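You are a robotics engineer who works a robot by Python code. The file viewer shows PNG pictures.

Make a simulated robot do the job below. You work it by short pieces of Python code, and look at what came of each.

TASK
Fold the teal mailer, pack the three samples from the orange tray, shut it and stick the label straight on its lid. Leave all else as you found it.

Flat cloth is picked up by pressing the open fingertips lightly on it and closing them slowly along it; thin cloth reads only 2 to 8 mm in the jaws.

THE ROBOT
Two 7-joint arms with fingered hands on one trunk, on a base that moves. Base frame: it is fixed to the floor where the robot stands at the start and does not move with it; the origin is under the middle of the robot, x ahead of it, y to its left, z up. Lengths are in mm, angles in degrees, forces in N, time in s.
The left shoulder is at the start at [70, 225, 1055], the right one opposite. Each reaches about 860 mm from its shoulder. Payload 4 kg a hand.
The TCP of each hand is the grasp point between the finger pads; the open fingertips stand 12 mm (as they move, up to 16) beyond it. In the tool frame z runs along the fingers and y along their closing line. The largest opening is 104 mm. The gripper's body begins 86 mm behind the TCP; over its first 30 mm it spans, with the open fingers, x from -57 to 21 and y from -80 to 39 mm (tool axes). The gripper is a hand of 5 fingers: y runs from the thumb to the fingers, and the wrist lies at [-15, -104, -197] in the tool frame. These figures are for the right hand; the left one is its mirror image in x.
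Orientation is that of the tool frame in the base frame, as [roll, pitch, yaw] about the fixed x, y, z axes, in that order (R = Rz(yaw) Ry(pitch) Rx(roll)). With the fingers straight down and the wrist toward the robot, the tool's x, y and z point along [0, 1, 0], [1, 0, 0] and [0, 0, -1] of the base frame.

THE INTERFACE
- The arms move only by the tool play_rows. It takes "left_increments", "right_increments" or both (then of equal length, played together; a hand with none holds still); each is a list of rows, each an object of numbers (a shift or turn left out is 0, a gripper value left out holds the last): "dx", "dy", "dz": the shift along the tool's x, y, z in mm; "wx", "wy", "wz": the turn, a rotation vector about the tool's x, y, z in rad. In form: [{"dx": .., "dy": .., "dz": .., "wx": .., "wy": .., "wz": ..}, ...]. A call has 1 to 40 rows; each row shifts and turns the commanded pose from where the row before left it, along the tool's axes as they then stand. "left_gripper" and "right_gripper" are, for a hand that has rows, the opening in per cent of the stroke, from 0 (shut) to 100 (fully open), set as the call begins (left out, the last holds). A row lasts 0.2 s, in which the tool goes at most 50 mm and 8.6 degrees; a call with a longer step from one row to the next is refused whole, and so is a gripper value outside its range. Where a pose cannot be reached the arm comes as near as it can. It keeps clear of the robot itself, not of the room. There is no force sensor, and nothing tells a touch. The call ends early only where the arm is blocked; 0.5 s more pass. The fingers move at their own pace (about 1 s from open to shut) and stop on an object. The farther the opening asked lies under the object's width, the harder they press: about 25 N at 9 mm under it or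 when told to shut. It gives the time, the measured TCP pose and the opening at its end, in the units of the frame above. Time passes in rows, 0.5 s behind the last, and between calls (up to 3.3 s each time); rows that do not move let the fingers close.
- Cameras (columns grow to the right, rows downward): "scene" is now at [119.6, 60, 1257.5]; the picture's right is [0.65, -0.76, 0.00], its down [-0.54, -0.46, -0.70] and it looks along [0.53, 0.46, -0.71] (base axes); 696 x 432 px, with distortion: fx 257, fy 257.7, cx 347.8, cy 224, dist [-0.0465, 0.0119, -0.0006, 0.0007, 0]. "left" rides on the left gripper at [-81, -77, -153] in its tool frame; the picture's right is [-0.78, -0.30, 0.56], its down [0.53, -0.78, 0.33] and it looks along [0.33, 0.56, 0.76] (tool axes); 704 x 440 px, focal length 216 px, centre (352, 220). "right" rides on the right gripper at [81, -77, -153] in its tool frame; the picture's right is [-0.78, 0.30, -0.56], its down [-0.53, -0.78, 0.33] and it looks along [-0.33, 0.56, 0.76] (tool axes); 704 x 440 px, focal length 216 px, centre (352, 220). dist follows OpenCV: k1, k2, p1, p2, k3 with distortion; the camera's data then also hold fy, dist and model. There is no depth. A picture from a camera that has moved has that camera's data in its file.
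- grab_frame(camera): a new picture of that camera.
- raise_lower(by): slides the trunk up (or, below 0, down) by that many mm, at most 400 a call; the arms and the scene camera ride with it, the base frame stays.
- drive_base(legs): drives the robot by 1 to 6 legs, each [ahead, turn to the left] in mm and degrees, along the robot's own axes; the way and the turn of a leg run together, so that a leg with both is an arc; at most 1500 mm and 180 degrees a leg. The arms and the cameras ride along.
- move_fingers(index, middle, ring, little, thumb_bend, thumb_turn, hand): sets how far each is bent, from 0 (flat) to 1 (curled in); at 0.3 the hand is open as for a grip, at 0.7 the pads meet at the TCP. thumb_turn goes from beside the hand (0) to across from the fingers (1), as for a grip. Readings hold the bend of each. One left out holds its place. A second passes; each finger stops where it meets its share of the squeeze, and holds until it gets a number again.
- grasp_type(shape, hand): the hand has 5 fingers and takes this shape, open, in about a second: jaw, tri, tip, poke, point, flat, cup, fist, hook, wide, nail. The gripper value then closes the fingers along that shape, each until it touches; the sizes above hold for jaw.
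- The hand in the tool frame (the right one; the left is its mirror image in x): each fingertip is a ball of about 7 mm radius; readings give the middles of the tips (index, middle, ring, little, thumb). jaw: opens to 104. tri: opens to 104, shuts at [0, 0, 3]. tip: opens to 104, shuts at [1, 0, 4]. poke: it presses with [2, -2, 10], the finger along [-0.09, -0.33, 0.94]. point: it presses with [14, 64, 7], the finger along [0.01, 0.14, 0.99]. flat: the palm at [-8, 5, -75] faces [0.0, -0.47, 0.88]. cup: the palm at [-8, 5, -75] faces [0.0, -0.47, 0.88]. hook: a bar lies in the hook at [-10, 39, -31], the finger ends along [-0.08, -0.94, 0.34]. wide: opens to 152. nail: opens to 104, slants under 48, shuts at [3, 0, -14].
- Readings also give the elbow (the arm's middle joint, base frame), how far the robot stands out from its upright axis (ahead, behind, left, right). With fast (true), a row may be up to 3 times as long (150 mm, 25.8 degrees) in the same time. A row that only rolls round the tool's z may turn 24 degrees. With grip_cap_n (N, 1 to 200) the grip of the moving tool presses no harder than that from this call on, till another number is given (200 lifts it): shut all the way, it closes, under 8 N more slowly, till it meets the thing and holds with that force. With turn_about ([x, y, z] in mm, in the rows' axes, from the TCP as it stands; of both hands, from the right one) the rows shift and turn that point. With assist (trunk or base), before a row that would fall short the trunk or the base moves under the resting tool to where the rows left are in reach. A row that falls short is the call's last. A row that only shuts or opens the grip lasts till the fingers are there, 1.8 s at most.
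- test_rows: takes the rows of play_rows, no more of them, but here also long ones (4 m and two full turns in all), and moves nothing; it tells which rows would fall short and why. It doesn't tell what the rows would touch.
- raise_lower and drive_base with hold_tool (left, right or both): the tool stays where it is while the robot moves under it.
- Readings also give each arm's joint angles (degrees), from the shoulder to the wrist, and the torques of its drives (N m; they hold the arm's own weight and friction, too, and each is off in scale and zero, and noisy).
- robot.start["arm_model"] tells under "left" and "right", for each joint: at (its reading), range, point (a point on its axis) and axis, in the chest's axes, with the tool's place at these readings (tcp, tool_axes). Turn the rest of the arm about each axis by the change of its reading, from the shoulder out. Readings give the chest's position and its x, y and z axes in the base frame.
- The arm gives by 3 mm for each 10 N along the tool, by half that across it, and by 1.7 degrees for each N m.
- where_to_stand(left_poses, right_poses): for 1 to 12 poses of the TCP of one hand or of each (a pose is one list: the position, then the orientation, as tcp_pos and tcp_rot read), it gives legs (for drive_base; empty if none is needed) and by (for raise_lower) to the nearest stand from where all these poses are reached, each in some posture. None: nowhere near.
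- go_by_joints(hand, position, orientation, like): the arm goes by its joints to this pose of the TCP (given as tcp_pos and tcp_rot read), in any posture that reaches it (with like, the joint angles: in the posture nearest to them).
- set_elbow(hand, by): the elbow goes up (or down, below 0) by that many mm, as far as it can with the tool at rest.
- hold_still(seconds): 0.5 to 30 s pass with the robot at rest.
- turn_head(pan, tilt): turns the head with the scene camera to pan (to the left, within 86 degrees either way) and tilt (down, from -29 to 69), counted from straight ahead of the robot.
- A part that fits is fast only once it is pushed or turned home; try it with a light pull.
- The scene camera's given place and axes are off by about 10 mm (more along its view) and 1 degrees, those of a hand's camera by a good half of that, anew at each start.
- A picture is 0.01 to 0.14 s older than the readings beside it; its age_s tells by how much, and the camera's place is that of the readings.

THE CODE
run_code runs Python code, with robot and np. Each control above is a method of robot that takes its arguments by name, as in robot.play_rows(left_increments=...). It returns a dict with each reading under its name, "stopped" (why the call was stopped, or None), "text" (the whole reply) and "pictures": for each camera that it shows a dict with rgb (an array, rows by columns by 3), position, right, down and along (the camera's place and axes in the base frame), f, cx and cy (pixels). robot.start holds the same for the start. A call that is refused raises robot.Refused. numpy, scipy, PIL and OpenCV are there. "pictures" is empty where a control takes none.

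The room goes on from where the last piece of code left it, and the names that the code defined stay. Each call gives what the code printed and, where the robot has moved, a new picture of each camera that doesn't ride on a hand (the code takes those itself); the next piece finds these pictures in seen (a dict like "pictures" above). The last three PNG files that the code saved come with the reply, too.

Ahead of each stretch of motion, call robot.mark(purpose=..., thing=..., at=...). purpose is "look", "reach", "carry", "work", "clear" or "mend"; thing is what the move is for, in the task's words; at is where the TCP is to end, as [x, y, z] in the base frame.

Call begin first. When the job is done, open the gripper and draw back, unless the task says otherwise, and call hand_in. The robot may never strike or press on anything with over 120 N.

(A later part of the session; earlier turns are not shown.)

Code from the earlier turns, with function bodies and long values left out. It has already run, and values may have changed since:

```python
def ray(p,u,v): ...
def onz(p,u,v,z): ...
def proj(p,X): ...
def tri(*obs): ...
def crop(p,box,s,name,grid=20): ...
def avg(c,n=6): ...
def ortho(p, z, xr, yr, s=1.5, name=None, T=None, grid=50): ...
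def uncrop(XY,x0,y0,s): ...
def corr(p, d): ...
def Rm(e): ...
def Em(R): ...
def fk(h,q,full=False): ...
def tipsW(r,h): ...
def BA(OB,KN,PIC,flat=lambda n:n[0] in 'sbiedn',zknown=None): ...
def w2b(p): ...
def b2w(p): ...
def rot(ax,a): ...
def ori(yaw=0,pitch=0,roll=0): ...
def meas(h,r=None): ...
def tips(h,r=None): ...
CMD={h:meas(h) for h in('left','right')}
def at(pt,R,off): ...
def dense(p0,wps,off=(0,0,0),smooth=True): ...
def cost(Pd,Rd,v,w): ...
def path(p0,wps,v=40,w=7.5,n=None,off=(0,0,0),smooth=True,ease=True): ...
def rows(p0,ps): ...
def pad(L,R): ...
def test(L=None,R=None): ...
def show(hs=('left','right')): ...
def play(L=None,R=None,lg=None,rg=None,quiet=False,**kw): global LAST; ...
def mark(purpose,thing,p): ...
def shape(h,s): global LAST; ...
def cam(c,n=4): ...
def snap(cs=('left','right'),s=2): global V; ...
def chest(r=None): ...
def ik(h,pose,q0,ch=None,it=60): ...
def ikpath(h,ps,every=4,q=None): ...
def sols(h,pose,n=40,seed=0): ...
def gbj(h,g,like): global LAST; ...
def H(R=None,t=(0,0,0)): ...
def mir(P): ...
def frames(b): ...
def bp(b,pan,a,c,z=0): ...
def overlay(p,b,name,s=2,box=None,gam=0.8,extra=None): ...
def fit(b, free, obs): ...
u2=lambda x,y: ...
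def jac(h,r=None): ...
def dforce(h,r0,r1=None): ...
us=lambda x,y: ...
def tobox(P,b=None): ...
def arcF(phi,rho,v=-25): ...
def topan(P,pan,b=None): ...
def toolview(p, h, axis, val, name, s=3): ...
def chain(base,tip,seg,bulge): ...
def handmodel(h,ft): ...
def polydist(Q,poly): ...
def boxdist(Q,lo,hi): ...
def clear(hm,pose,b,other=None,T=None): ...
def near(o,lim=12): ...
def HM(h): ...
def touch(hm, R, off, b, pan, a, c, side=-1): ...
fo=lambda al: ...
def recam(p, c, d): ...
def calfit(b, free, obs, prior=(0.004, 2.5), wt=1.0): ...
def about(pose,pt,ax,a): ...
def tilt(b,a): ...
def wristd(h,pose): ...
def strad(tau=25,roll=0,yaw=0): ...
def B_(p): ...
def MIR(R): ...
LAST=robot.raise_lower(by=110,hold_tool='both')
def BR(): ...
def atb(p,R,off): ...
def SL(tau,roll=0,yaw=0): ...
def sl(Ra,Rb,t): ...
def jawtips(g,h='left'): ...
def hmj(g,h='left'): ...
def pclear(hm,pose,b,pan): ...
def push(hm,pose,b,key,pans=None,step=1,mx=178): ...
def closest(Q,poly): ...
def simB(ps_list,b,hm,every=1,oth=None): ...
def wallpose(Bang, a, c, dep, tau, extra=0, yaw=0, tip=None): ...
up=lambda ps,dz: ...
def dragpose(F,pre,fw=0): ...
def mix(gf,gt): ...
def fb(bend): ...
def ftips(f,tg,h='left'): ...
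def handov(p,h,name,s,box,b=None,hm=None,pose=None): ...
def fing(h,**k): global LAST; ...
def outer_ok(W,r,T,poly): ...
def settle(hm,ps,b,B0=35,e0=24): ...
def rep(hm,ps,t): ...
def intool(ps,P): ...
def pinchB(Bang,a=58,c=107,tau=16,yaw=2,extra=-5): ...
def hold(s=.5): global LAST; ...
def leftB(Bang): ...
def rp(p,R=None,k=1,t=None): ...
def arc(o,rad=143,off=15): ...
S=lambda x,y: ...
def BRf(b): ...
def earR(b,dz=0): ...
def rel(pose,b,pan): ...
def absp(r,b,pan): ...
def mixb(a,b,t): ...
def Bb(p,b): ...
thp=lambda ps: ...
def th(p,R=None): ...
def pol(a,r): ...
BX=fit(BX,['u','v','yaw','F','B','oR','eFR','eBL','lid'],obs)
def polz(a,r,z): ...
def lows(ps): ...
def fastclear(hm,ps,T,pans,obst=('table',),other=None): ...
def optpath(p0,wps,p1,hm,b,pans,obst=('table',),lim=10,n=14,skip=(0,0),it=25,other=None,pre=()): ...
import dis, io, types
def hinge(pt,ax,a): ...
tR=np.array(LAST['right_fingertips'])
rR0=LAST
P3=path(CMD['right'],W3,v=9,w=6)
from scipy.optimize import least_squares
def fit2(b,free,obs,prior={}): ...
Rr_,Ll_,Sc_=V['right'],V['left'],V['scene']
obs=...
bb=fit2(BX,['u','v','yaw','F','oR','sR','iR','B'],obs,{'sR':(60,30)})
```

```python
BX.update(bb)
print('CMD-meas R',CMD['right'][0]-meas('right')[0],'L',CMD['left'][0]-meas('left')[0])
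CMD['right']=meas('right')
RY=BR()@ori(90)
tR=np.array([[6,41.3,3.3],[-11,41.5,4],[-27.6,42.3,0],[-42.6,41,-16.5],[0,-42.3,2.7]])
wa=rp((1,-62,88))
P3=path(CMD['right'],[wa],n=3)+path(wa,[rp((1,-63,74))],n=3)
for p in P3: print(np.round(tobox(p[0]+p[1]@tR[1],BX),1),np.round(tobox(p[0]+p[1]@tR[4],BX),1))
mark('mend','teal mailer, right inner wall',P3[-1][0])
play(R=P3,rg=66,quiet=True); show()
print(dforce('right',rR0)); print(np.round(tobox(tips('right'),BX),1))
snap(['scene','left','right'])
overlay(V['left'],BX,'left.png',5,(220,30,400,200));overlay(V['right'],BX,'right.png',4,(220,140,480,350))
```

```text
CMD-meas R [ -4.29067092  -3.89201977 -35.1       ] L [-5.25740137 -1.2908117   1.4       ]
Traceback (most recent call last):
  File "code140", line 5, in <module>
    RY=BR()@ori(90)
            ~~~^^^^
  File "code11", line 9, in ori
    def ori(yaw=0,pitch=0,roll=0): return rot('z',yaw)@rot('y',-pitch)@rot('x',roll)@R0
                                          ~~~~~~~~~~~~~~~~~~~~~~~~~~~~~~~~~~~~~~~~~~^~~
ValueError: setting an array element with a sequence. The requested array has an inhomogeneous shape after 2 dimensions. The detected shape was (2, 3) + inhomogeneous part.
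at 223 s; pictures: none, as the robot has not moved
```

```python
R0=np.array([[0,1,0],[1,0,0],[0,0,-1.]]).T
def gl(co):
    out=set()
    for i in dis.get_instructions(co):
        if i.opname in('LOAD_GLOBAL','STORE_GLOBAL'): out.add(i.argval)
    for c_ in co.co_consts:
        if isinstance(c_,types.CodeType): out|=gl(c_)
    return out
used={}
for k_,v_ in list(globals().items()):
    if isinstance(v_,types.FunctionType) and v_.__code__.co_filename.startswith('code'):
        for n_ in gl(v_.__code__):
            if n_ in globals() and not isinstance(globals()[n_],(types.FunctionType,types.ModuleType)): used.setdefault(n_,[]).append(k_)
print({k_:(type(globals()[k_]).__name__,v_[:3]) for k_,v_ in used.items()})
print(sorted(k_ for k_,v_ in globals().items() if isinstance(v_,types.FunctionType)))
print(np.round(ori(90),2))
```

```text
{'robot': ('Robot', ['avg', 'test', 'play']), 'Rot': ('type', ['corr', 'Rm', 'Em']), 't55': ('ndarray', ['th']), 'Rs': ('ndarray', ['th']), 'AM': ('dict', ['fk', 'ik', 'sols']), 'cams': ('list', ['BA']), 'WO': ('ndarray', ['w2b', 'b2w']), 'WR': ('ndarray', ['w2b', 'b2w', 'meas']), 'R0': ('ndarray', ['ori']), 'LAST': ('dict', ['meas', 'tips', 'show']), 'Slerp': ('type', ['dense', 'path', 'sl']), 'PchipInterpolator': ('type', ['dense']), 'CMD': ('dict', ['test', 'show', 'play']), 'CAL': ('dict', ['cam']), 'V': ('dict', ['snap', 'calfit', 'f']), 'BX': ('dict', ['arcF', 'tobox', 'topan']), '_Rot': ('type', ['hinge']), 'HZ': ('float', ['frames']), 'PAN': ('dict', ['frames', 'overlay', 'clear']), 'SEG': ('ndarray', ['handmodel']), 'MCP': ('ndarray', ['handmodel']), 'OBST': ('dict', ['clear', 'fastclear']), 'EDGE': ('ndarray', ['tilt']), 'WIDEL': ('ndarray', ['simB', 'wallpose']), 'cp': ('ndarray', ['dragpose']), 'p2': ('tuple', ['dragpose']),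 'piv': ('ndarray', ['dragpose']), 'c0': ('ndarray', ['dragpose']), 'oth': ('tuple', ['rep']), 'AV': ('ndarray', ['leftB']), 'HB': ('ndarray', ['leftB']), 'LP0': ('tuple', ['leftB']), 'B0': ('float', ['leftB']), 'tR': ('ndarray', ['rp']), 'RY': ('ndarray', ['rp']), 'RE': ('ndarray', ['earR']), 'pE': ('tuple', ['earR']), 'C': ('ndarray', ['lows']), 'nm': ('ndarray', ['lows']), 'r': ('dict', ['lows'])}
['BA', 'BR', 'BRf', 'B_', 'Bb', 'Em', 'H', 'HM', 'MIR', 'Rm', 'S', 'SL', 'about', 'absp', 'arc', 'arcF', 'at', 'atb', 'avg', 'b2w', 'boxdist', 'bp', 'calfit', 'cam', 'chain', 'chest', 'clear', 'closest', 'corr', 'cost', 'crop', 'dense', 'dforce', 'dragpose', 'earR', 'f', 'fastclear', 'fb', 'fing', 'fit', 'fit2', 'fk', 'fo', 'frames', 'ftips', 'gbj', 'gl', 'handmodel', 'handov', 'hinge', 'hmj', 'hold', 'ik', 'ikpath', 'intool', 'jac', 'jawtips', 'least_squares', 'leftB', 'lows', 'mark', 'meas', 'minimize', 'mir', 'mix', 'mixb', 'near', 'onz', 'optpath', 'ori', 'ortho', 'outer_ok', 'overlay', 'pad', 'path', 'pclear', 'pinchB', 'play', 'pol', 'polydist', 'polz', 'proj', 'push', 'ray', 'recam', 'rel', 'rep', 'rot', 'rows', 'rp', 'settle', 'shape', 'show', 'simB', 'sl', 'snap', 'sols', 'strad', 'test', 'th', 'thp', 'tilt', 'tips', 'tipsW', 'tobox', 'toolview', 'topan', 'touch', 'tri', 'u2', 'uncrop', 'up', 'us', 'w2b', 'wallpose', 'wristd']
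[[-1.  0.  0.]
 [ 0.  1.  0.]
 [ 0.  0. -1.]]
at 223 s; pictures: none, as the robot has not moved
```

```python
RY=BR()@ori(90)
tR=np.array([[6,41.3,3.3],[-11,41.5,4],[-27.6,42.3,0],[-42.6,41,-16.5],[0,-42.3,2.7]])
wa=rp((1,-62,88))
P3=path(CMD['right'],[wa],n=3)+path(wa,[rp((1,-63,74))],n=3)
for p in P3: print(np.round(tobox(p[0]+p[1]@tR[1],BX),1),np.round(tobox(p[0]+p[1]@tR[4],BX),1))
mark('mend','teal mailer, right inner wall',P3[-1][0])
play(R=P3,rg=66,quiet=True); show()
print(dforce('right',rR0)); print(np.round(tobox(tips('right'),BX),1))
snap(['scene','left','right'])
overlay(V['left'],BX,'left.png',5,(220,30,400,200));overlay(V['right'],BX,'right.png',4,(220,140,480,350))
```

```text
[  2.8 -57.4  86. ] [  -6.3 -141.3   81.6]
[  1.5 -60.7  87.4] [  -8.9 -144.5   87.1]
[  1. -62.  88.] [ -10.  -145.8   89.3]
[  1.  -62.3  83.8] [ -10.  -146.1   85.1]
[  1.  -62.8  76.8] [ -10.  -146.6   78.1]
[  1. -63.  74.] [ -10.  -146.8   75.3]
left tcp [-85.1  32.9  41. ] err [ 4.8  2.4 -0.5] rot err [-0.3 -0.4  0.4] open 8.2 wide elbow [-343.  359.  245.]
   tips [[-92.2, 15.4, 34.9], [-74.0, 17.5, 41.2], [-59.8, 19.7, 49.8], [-47.5, 17.3, 66.0], [-87.1, 28.4, 40.1]]
   q [25.5, 42.7, -51.9, 108.0, 63.6, -52.6, -56.6] tau [9.71, 5.38, 3.16, 2.72, 0.33, 0.14, 0.08]
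right tcp [ -77.8 -200.1   83.7] err [0.  2.7 6.7] rot err [ 0.1 -0.6 -0.2] open 68.5 jaw elbow [-285. -490.  252.]
   tips [[-90.1, -162.1, 79.6], [-75.5, -154.0, 79.9], [-59.4, -154.3, 84.2], [-43.1, -149.2, 97.5], [-70.2, -242.5, 81.0]]
   q [32.9, 37.7, -43.4, 98.4, 80.8, -78.8, -61.1] tau [4.42, 6.65, 0.75, -0.41, -2.23, -0.67, -0.2]
right dF on hand [-2.3 -1.9 22.2] dtau [-7.03 -1.62 -5.05 -3.4  -2.84 -0.86 -0.36]
[-2.25507406 -1.93085368 22.20915109]
[[ -14.5  -62.2   80.6]
 [   1.3  -56.9   80.9]
 [  17.1  -60.2   85.2]
 [  34.   -58.2   98.5]
 [  -9.9 -144.9   82. ]]
at 225 s; pictures: scene, scene.png, left.png, right.png
```

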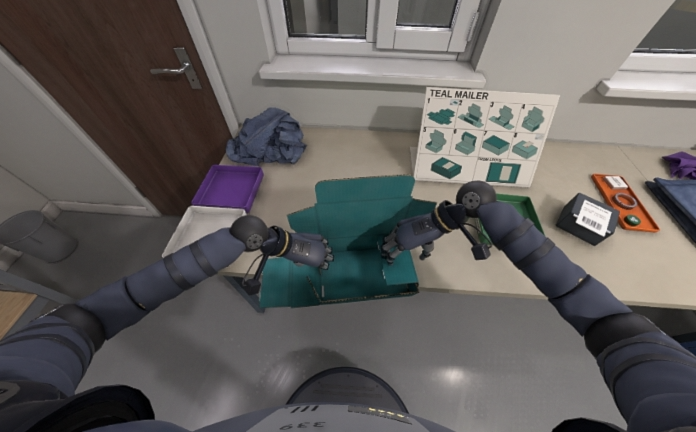

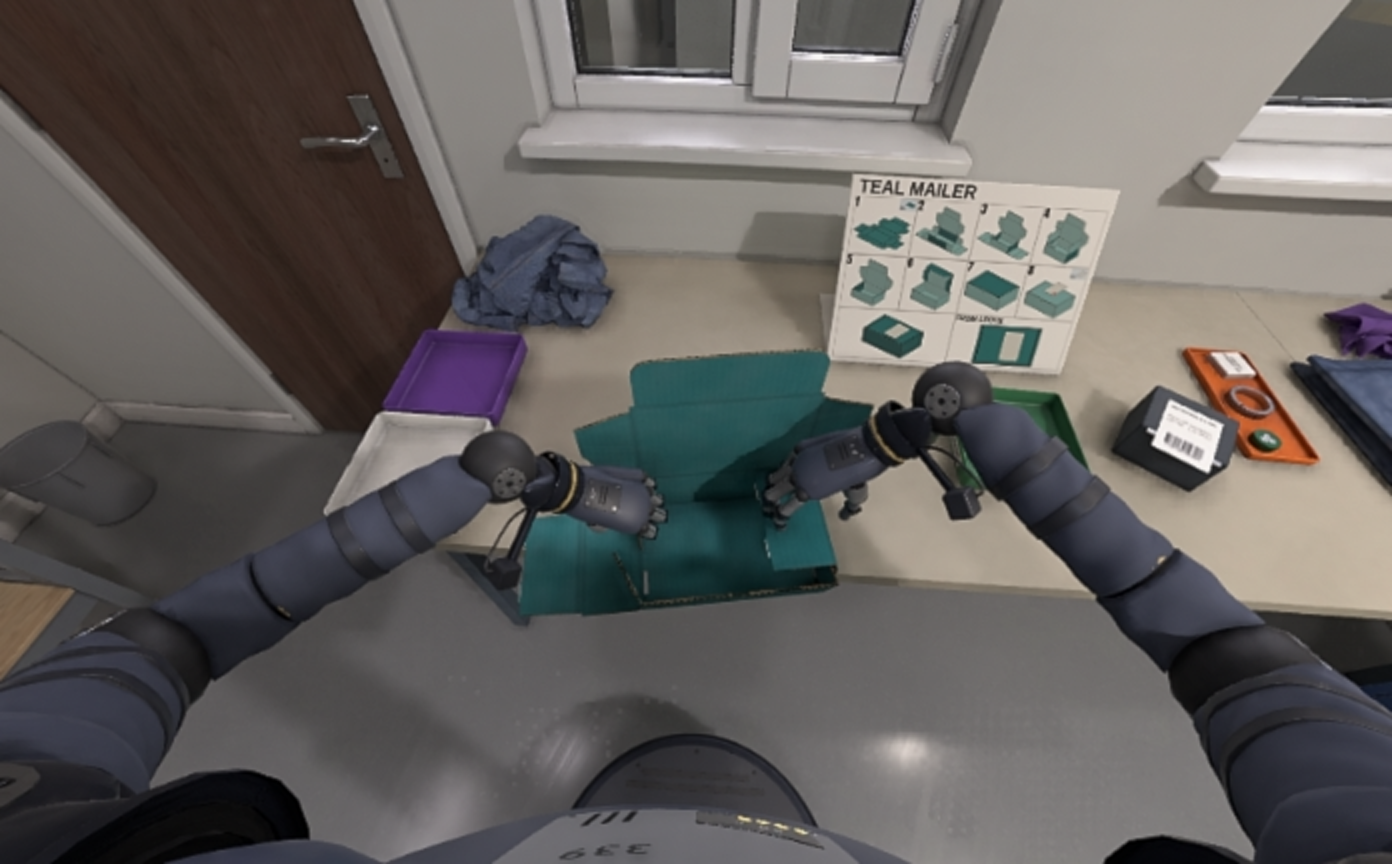

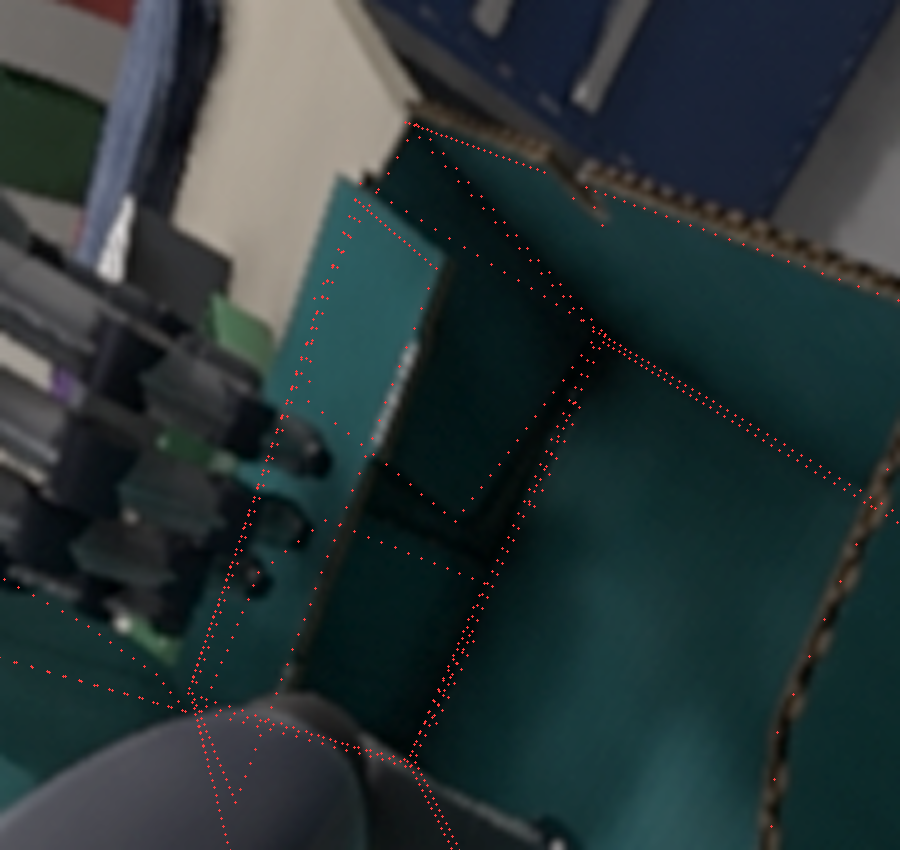

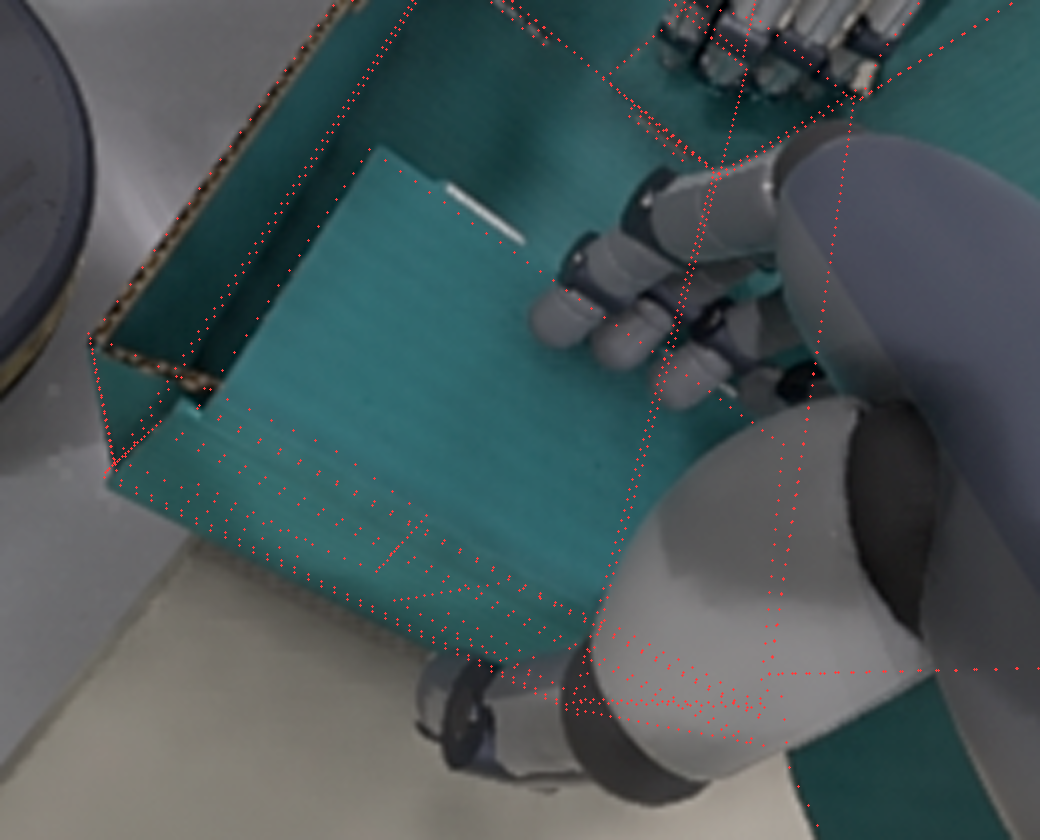

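```python
def roll_phi(hm,pose,b,phi0):
    bb=dict(b); ph=phi0
    while ph<184:
        bb['sR']=bb['iR']=ph/2
        d=pclear(hm,pose,bb,'iR')
        if d[0]>=-0.5: break
        ph+=1
    return ph,d
print(pclear(HM('right'),meas('right'),BX,'iR'))
tq=np.array([[6,41.3,3.3],[-11,41.5,4],[-27.6,42.3,0],[-42.6,41,-16.5],[0,-70,-2.]])
hq=handmodel('right',tq)
def rq(p,psi,pit,rol=0,k=1,t=None): 
    t=tq if t is None else t
    R=BR()@ori(psi,pit,rol); return (B_(p)-R@t[k],R)
Wq=[rq((1,-61,82),80,-4),rq((0,-62,84),55,-8),rq((0,-62,84),30,-8),rq((0,-62,85),12,-3),rq((0,-62,87),6,14)]
Pq=path(CMD['right'],Wq,v=30,w=7)
bq=dict(BX); bq.update(sR=47,iR=47,oR=87)
for p in Pq: print(np.round(tobox(p[0]+p[1]@tq[1],BX),1),np.round(tobox(p[0]+p[1]@tq[4],BX),1),near(clear(hq,p,bq),8))
test(R=Pq)
```

```text
(np.float64(-3.3908058214719095), 'indexT', array([ -14.48285111, -261.87447852,   -6.60919418]))
[  1.  -62.   78.1] [ -17.5 -172.3   87.2] {'iR': (-7.9, 'indexT')}
[  1.  -61.   82.1] [ -29.8 -167.9   96. ] {'iR': (-5.8, 'middleT')}
[  0.9 -60.6  83.4] [ -42.4 -162.9   99.5] {'iR': (-4.5, 'middleT')}
[  0.5 -61.   84.2] [ -54.6 -157.   102.4] {'iR': (-3.7, 'middleT')}
[  0.1 -61.6  84.3] [ -66.  -150.   104.6] {'iR': (-3.6, 'middleT')}
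[  0.  -62.2  84. ] [ -76.1 -141.7  105.5] {'iR': (-3.9, 'middleT')}
[  0.  -62.1  84. ] [ -85.2 -131.8  105.5] {'iR': (-3.9, 'middleT')}
[  0. -62.  84.] [ -93.1 -120.8  105.5] {'iR': (-3.9, 'middleT')}
[ -0. -62.  84.] [ -99.6 -109.   105.5] {'iR': (-3.9, 'middleT')}
[  0.1 -61.6  84.8] [-104.9  -96.7  103.2] {'iR': (-3.1, 'middleT')}
[ -0.  -61.1  85.1] [-108.9  -83.8   99.9] {'iR': (-2.8, 'middleT')}
[  0.1 -61.8  85.5] [-111.1  -73.4   95.1] {'iR': (-2.4, 'middleT')}
[  0.6 -61.2  87.2] [-111.4  -68.4   83.9] {'iR': (-0.7, 'middleT')}
[  0.3 -61.5  87.3] [-110.7  -64.    71.2] {'F': (5.8, 'thumbT'), 'iR': (-0.6, 'middleT')}
[  0. -62.  87.] [-110.2  -62.5   65.8] {'F': (5.1, 'thumb3'), 'iR': (-0.9, 'middleT')}
15 rows: every row is in reach
right fingertips at the last pose, as now bent (base frame): [[541.0, 213.0, 867.0], [555.0, 201.0, 869.0], [560.0, 186.0, 872.0], [568.0, 172.0, 886.0], [477.0, 163.0, 848.0]]
at 225 s; pictures: scene
```

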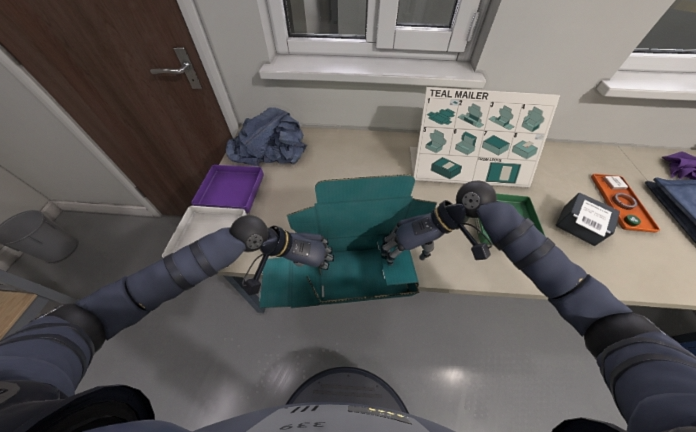

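```python
mark('mend','teal mailer, front wall',rq((0,-62,87),6,15)[0])
fing('right',thumb_bend=0.22)
tq=np.array(LAST['right_fingertips']); print(tq,LAST['right_bend'])
Wq=[rq((1,-61,82),80,-2),rq((0,-62,84),55,-3),rq((0,-62,84),30,-3),rq((0,-62,85),14,1),rq((0,-63,87),6,16)]
Pq=path(CMD['right'],Wq,v=30,w=7.5)
hq=handmodel('right',tq)
ok=True
for p in Pq:
    c_=near(clear(hq,p,bq),8); print(np.round(tobox(p[0]+p[1]@tq[4],BX),1),c_)
    if any(v_[0]<1.5 for k_,v_ in c_.items() if k_!='iR'): ok=False
rL1=LAST; L_un=CMD['left']
if ok:
    Lp=[up(L_un,-d) for d in (3,6,9)]; Lp+=[Lp[-1]]*(len(Pq)-3)
    play(L=Lp,R=Pq,quiet=True); show()
    print(np.round(tobox(tips('right'),BX),1)); dforce('left',rL1)
    snap(['scene','left','right'])
    overlay(V['left'],BX,'left.png',2);overlay(V['right'],BX,'right.png',2);overlay(V['scene'],BX,'scene.png',4,(210,80,480,320))
```

```text
right None [[6.7, 41.6, 3.0], [-9.8, 43.3, 3.2], [-26.4, 41.7, -0.2], [-43.5, 43.8, -13.3], [-3.9, -65.8, -1.5]] [0.44, 0.43, 0.44, 0.43, 0.37, 0.99]
[[  6.7  41.6   3. ]
 [ -9.8  43.3   3.2]
 [-26.4  41.7  -0.2]
 [-43.5  43.8 -13.3]
 [ -3.9 -65.8  -1.5]] [0.44, 0.43, 0.44, 0.43, 0.37, 0.99]
[ -13.5 -169.3   85.1] {'iR': (-8.1, 'indexT')}
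[ -26.1 -166.6   90.8] {'iR': (-5.7, 'middleT')}
[ -39.2 -162.4   92.4] {'iR': (-4.6, 'middleT')}
[ -52.1 -156.7   93.6] {'iR': (-4.0, 'middleT')}
[ -64.  -149.8   94.3] {'iR': (-3.9, 'middleT')}
[ -74.6 -141.6   94.4] {'iR': (-3.9, 'middleT')}
[ -84.  -131.5   94.4] {'iR': (-3.9, 'middleT')}
[ -92.  -120.2   94.4] {'iR': (-3.9, 'middleT')}
[ -98.6 -108.3   93.9] {'iR': (-3.6, 'middleT')}
[-103.9  -95.4   91.2] {'iR': (-3.0, 'middleT')}
[-107.3  -83.1   87.9] {'iR': (-2.9, 'middleT')}
[-107.5  -76.3   78.3] {'F': (4.4, 'thumbT'), 'iR': (-0.8, 'middleT')}
[-106.8  -70.3   66.4] {'F': (2.4, 'thumb3'), 'iR': (-0.7, 'middleT')}
[-106.2  -68.2   61.4] {'F': (2.8, 'thumb3'), 'iR': (-1.0, 'middleT')}
left tcp [-84.6  31.1  38.5] err [5.2 0.6 6. ] rot err [-0.9 -0.7  0.4] open 10.1 wide elbow [-344.  361.  246.]
   tips [[-90.6, 12.2, 32.0], [-73.5, 15.7, 38.9], [-59.6, 17.2, 47.6], [-48.2, 15.6, 63.1], [-87.1, 25.4, 38.0]]
   q [25.1, 42.5, -51.9, 107.6, 63.9, -51.6, -57.3] tau [4.72, 7.37, 0.51, -0.15, -0.66, -1.52, 0.0]
right tcp [-119.8 -163.1   73.3] err [-0.5 -0.1 -3.8] rot err [-1.3 -0.8 -0.3] open 93.0 fingers elbow [-460. -451.  173.]
   tips [[-82.2, -145.7, 81.5], [-80.5, -162.3, 80.2], [-74.1, -176.9, 86.0], [-71.0, -193.4, 99.6], [-179.5, -185.3, 56.3]]
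   q [-5.7, 28.7, -39.9, 129.2, -14.0, -61.5, 38.2] tau [2.6, 2.89, 2.53, 5.51, -0.65, 0.3, 0.09]
[[  -3.6  -47.5   82.5]
 [  -5.2  -64.2   81.2]
 [  -1.5  -79.7   87. ]
 [  -1.5  -96.5  100.6]
 [-106.7  -68.3   57.3]]
left dF on hand [ 1.5 -2.4 10.7] dtau [-5.18  1.93 -2.98 -2.74 -0.84 -1.78 -0.08]
at 229 s; pictures: scene, left.png, right.png, scene.png
```

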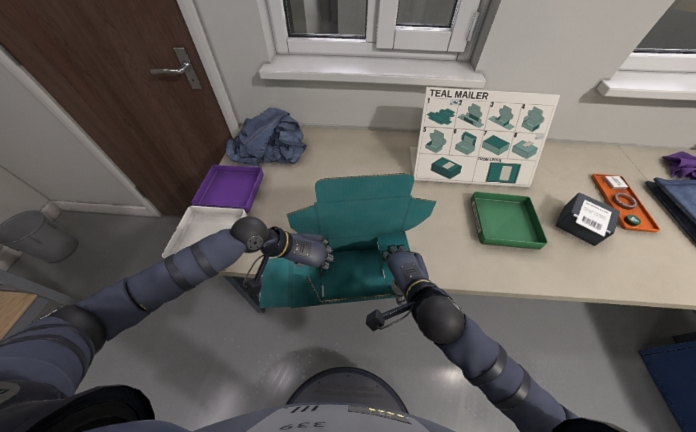

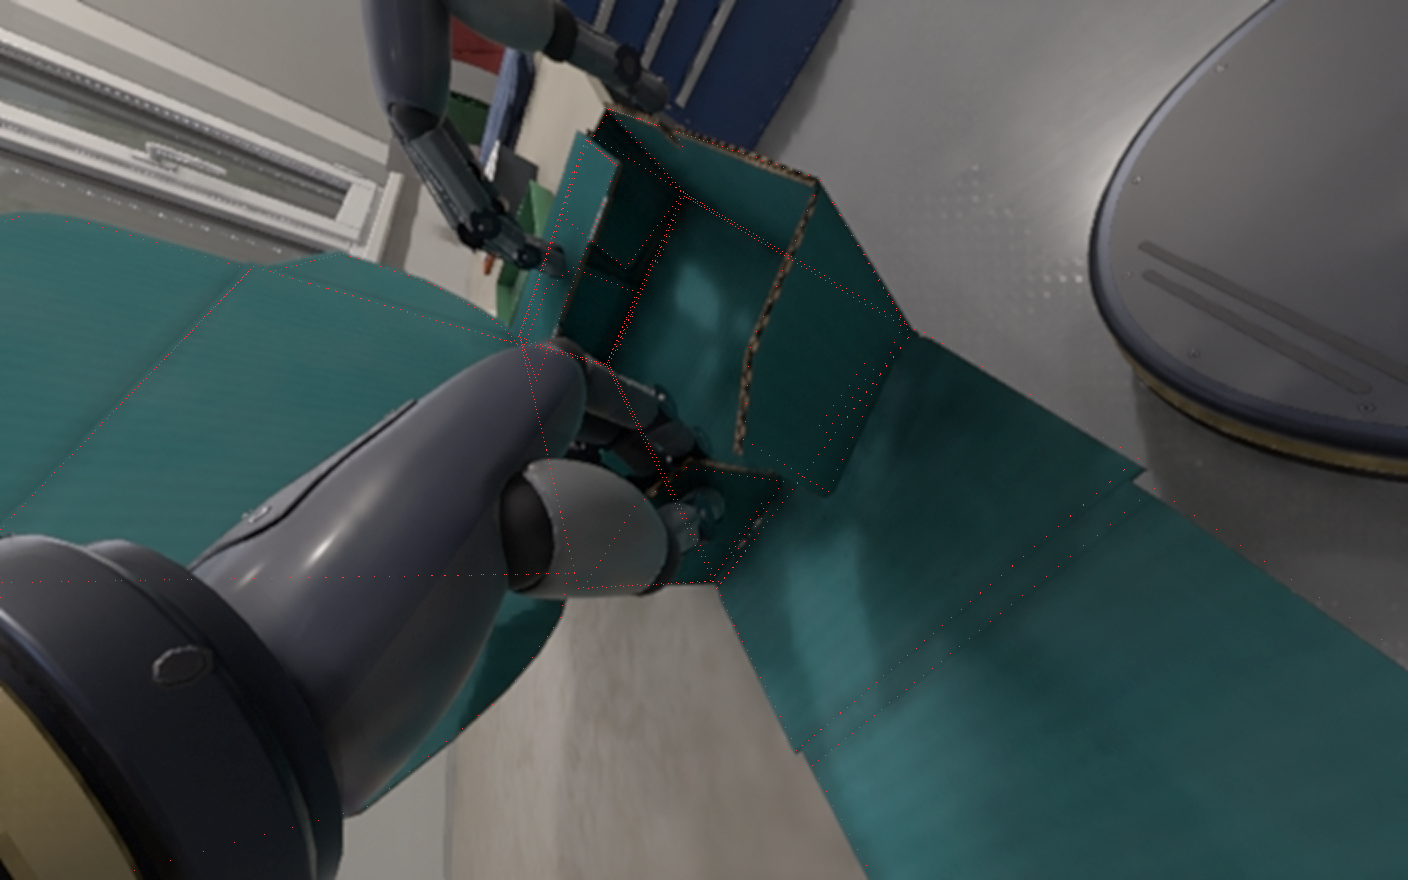

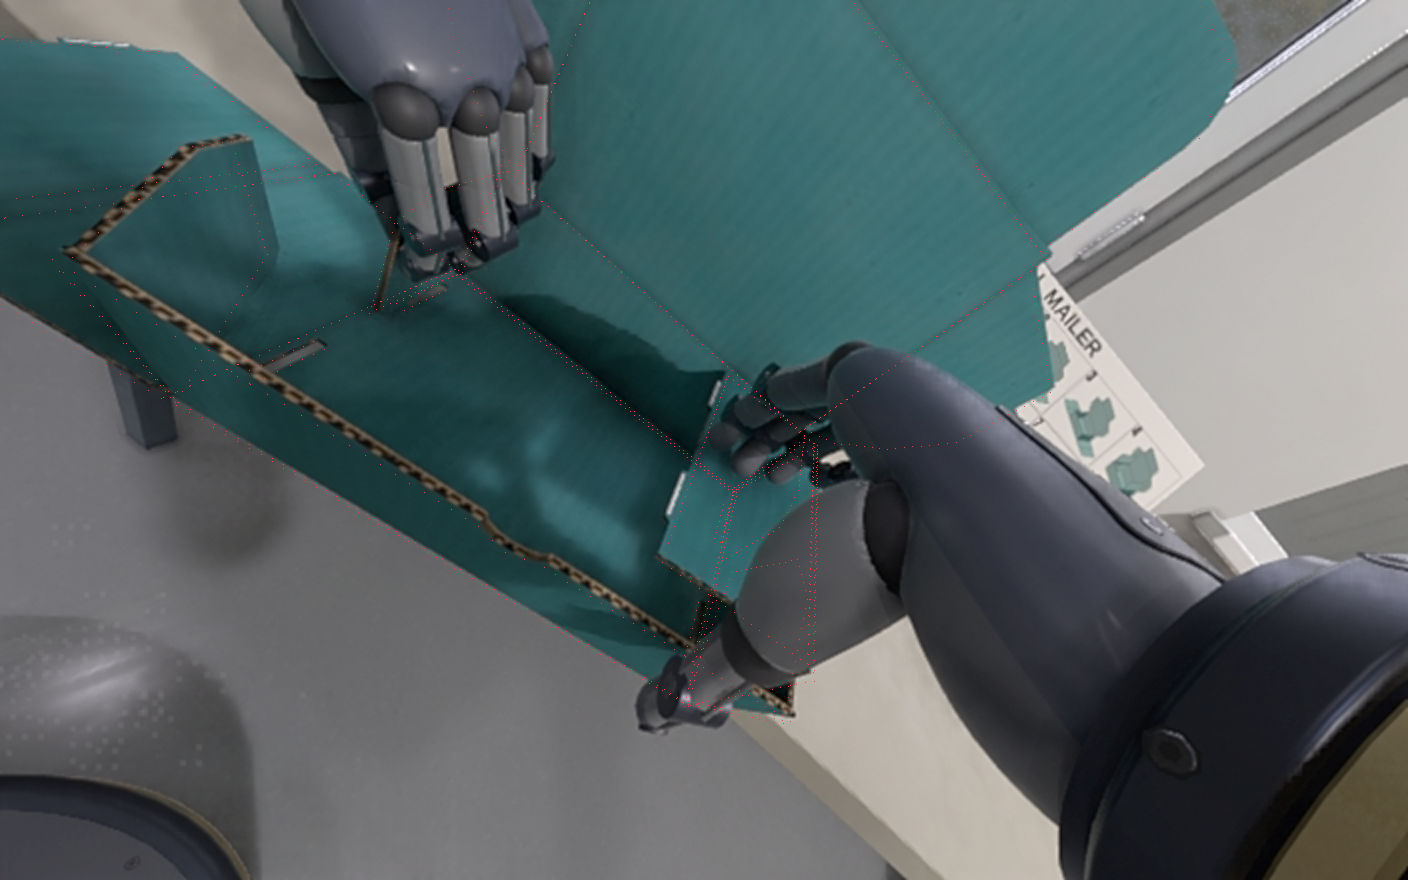

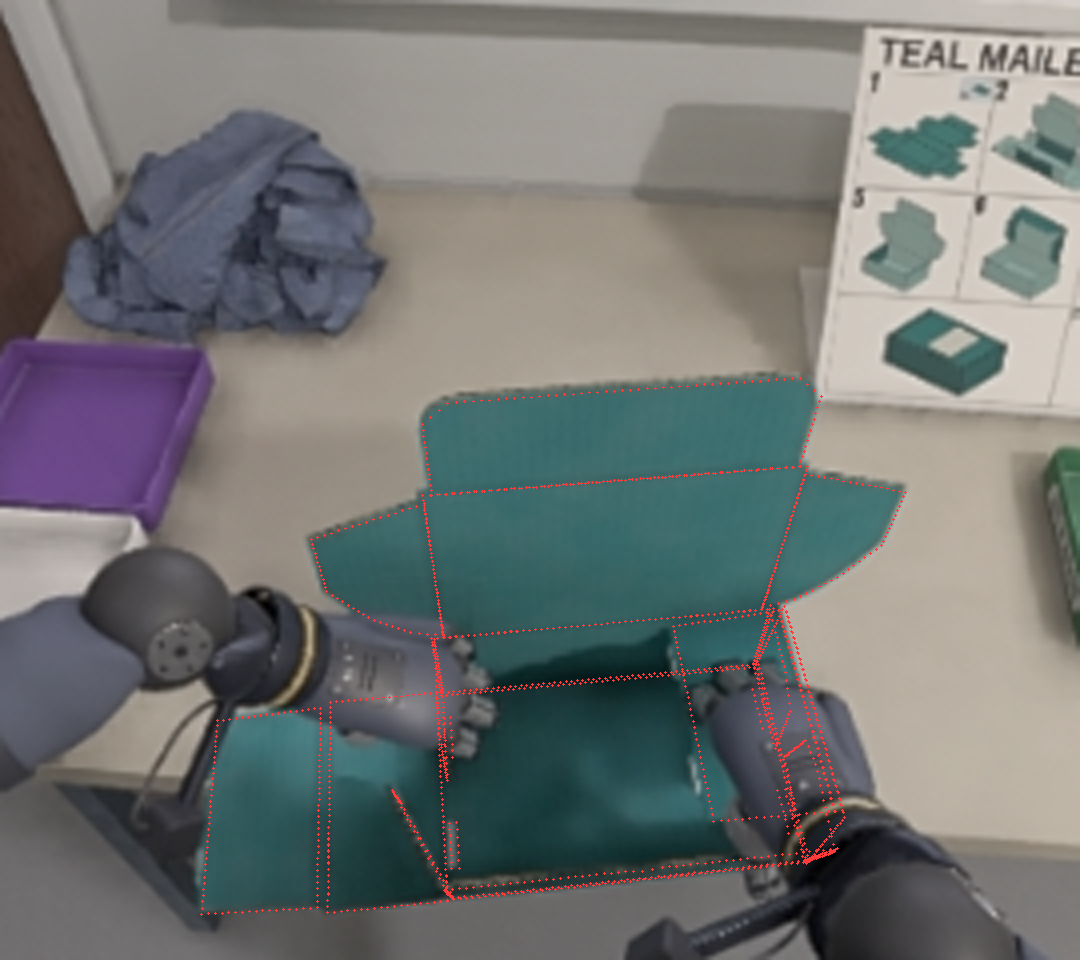

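```python
print(LAST['right_fingertips'],LAST['right_bend'])
Rr_,Ll_,Sc_=V['right'],V['left'],V['scene']
obs=[(Rr_,'F',-152,117,-1.5,u2(70,250)),(Rr_,'F',-152,-117,-1.5,u2(792,713)),(Rr_,'iR',-70,-278,-3,u2(659,554)),(Rr_,'iR',70,-278,-3,u2(725,372)),(Rr_,'lid',302,-109,0,u2(1050,247)),(Rr_,'base',-76.5,120,-3,u2(160,388)),(Rr_,'iL',70,278,0,u2(178,52)),(Rr_,'eBL',80,188,-1.5,u2(378,308)),(Rr_,'F',-142,0,-1.5,u2(512,547)),
(Ll_,'F',-152,117,-1.5,u2(816,184)),(Ll_,'oL',-77,197,0,u2(1143,469)),(Ll_,'oL',77,197,0,u2(797,753)),(Ll_,'base',-76.5,120,0,u2(912,333)),(Ll_,'F',-152,-117,-1.5,u2(608,108)),
(Sc_,'dL',271,176,0,S(308,537)),(Sc_,'dR',271,-176,0,S(906,487)),(Sc_,'iL',-70,278,0,S(201,913))]
bb=fit2(bq,['u','v','yaw','F','oR','iR','B'],obs,{'oR':(87,3)})
```

```text
[[5.9, 41.7, 3.6], [-10.5, 38.2, 4.3], [-26.4, 41.7, -0.2], [-43.5, 43.8, -13.3], [-3.9, -65.8, -1.5]] [0.43, 0.46, 0.44, 0.43, 0.37, 0.99]
{'u': -86.7, 'v': -97.5, 'yaw': 10.4, 'F': 77.5, 'oR': 87.6, 'iR': 51.0, 'B': 88.5} res [2.6 1.6 0.6 0.8 6.1 5.6 2.7 5.  3.5 3.9 3.9 1.6 0.9 2.5 1.1 0.8 0.8]
at 229 s; pictures: none, as the robot has not moved
```

```python
BX.update(bb); BX['B']=89.5
mark('work','teal mailer, front wall',meas('right')[0])
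fing('right',thumb_bend=0.43)
show(); print(np.round(tobox(tips('right'),BX),1))
snap(['scene','left','right'])
BX['F']=88
overlay(V['left'],BX,'left.png',2);overlay(V['right'],BX,'right.png',2);overlay(V['scene'],BX,'scene.png',4,(210,80,480,320))
```

```text
right None [[5.9, 41.7, 3.6], [-10.5, 38.2, 4.3], [-26.4, 41.7, -0.2], [-43.5, 43.8, -13.3], [0.3, -35.2, 3.5]] [0.43, 0.46, 0.44, 0.43, 0.47, 0.99]
left tcp [-84.5  31.1  38.4] err [5.4 0.6 5.9] rot err [-0.9 -0.7  0.4] open 10.1 wide elbow [-344.  361.  246.]
   tips [[-90.4, 12.3, 31.9], [-73.4, 15.7, 38.8], [-59.1, 18.9, 48.1], [-48.1, 15.7, 63.0], [-87.0, 25.5, 37.9]]
   q [25.1, 42.5, -51.9, 107.6, 63.8, -51.6, -57.3] tau [4.81, 6.99, 0.51, -0.11, -0.61, -1.51, -0.04]
right tcp [-120.1 -164.3   72.9] err [-0.9 -1.2 -4.2] rot err [-1.5 -0.6 -0.3] open 63.6 fingers elbow [-460. -451.  173.]
   tips [[-82.5, -146.8, 80.9], [-80.9, -163.5, 79.7], [-74.4, -178.0, 85.5], [-71.3, -194.5, 99.1], [-151.6, -173.6, 59.7]]
   q [-5.6, 28.8, -39.9, 129.2, -13.9, -61.6, 38.1] tau [4.41, 1.98, 2.57, 5.54, -0.49, 0.68, 0.12]
[[ -4.8 -49.3  81.9]
 [ -6.2 -65.9  80.7]
 [ -2.4 -81.4  86.5]
 [ -2.3 -98.2 100.1]
 [-77.6 -63.2  60.7]]
at 230 s; pictures: scene, left.png, right.png, scene.png
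```

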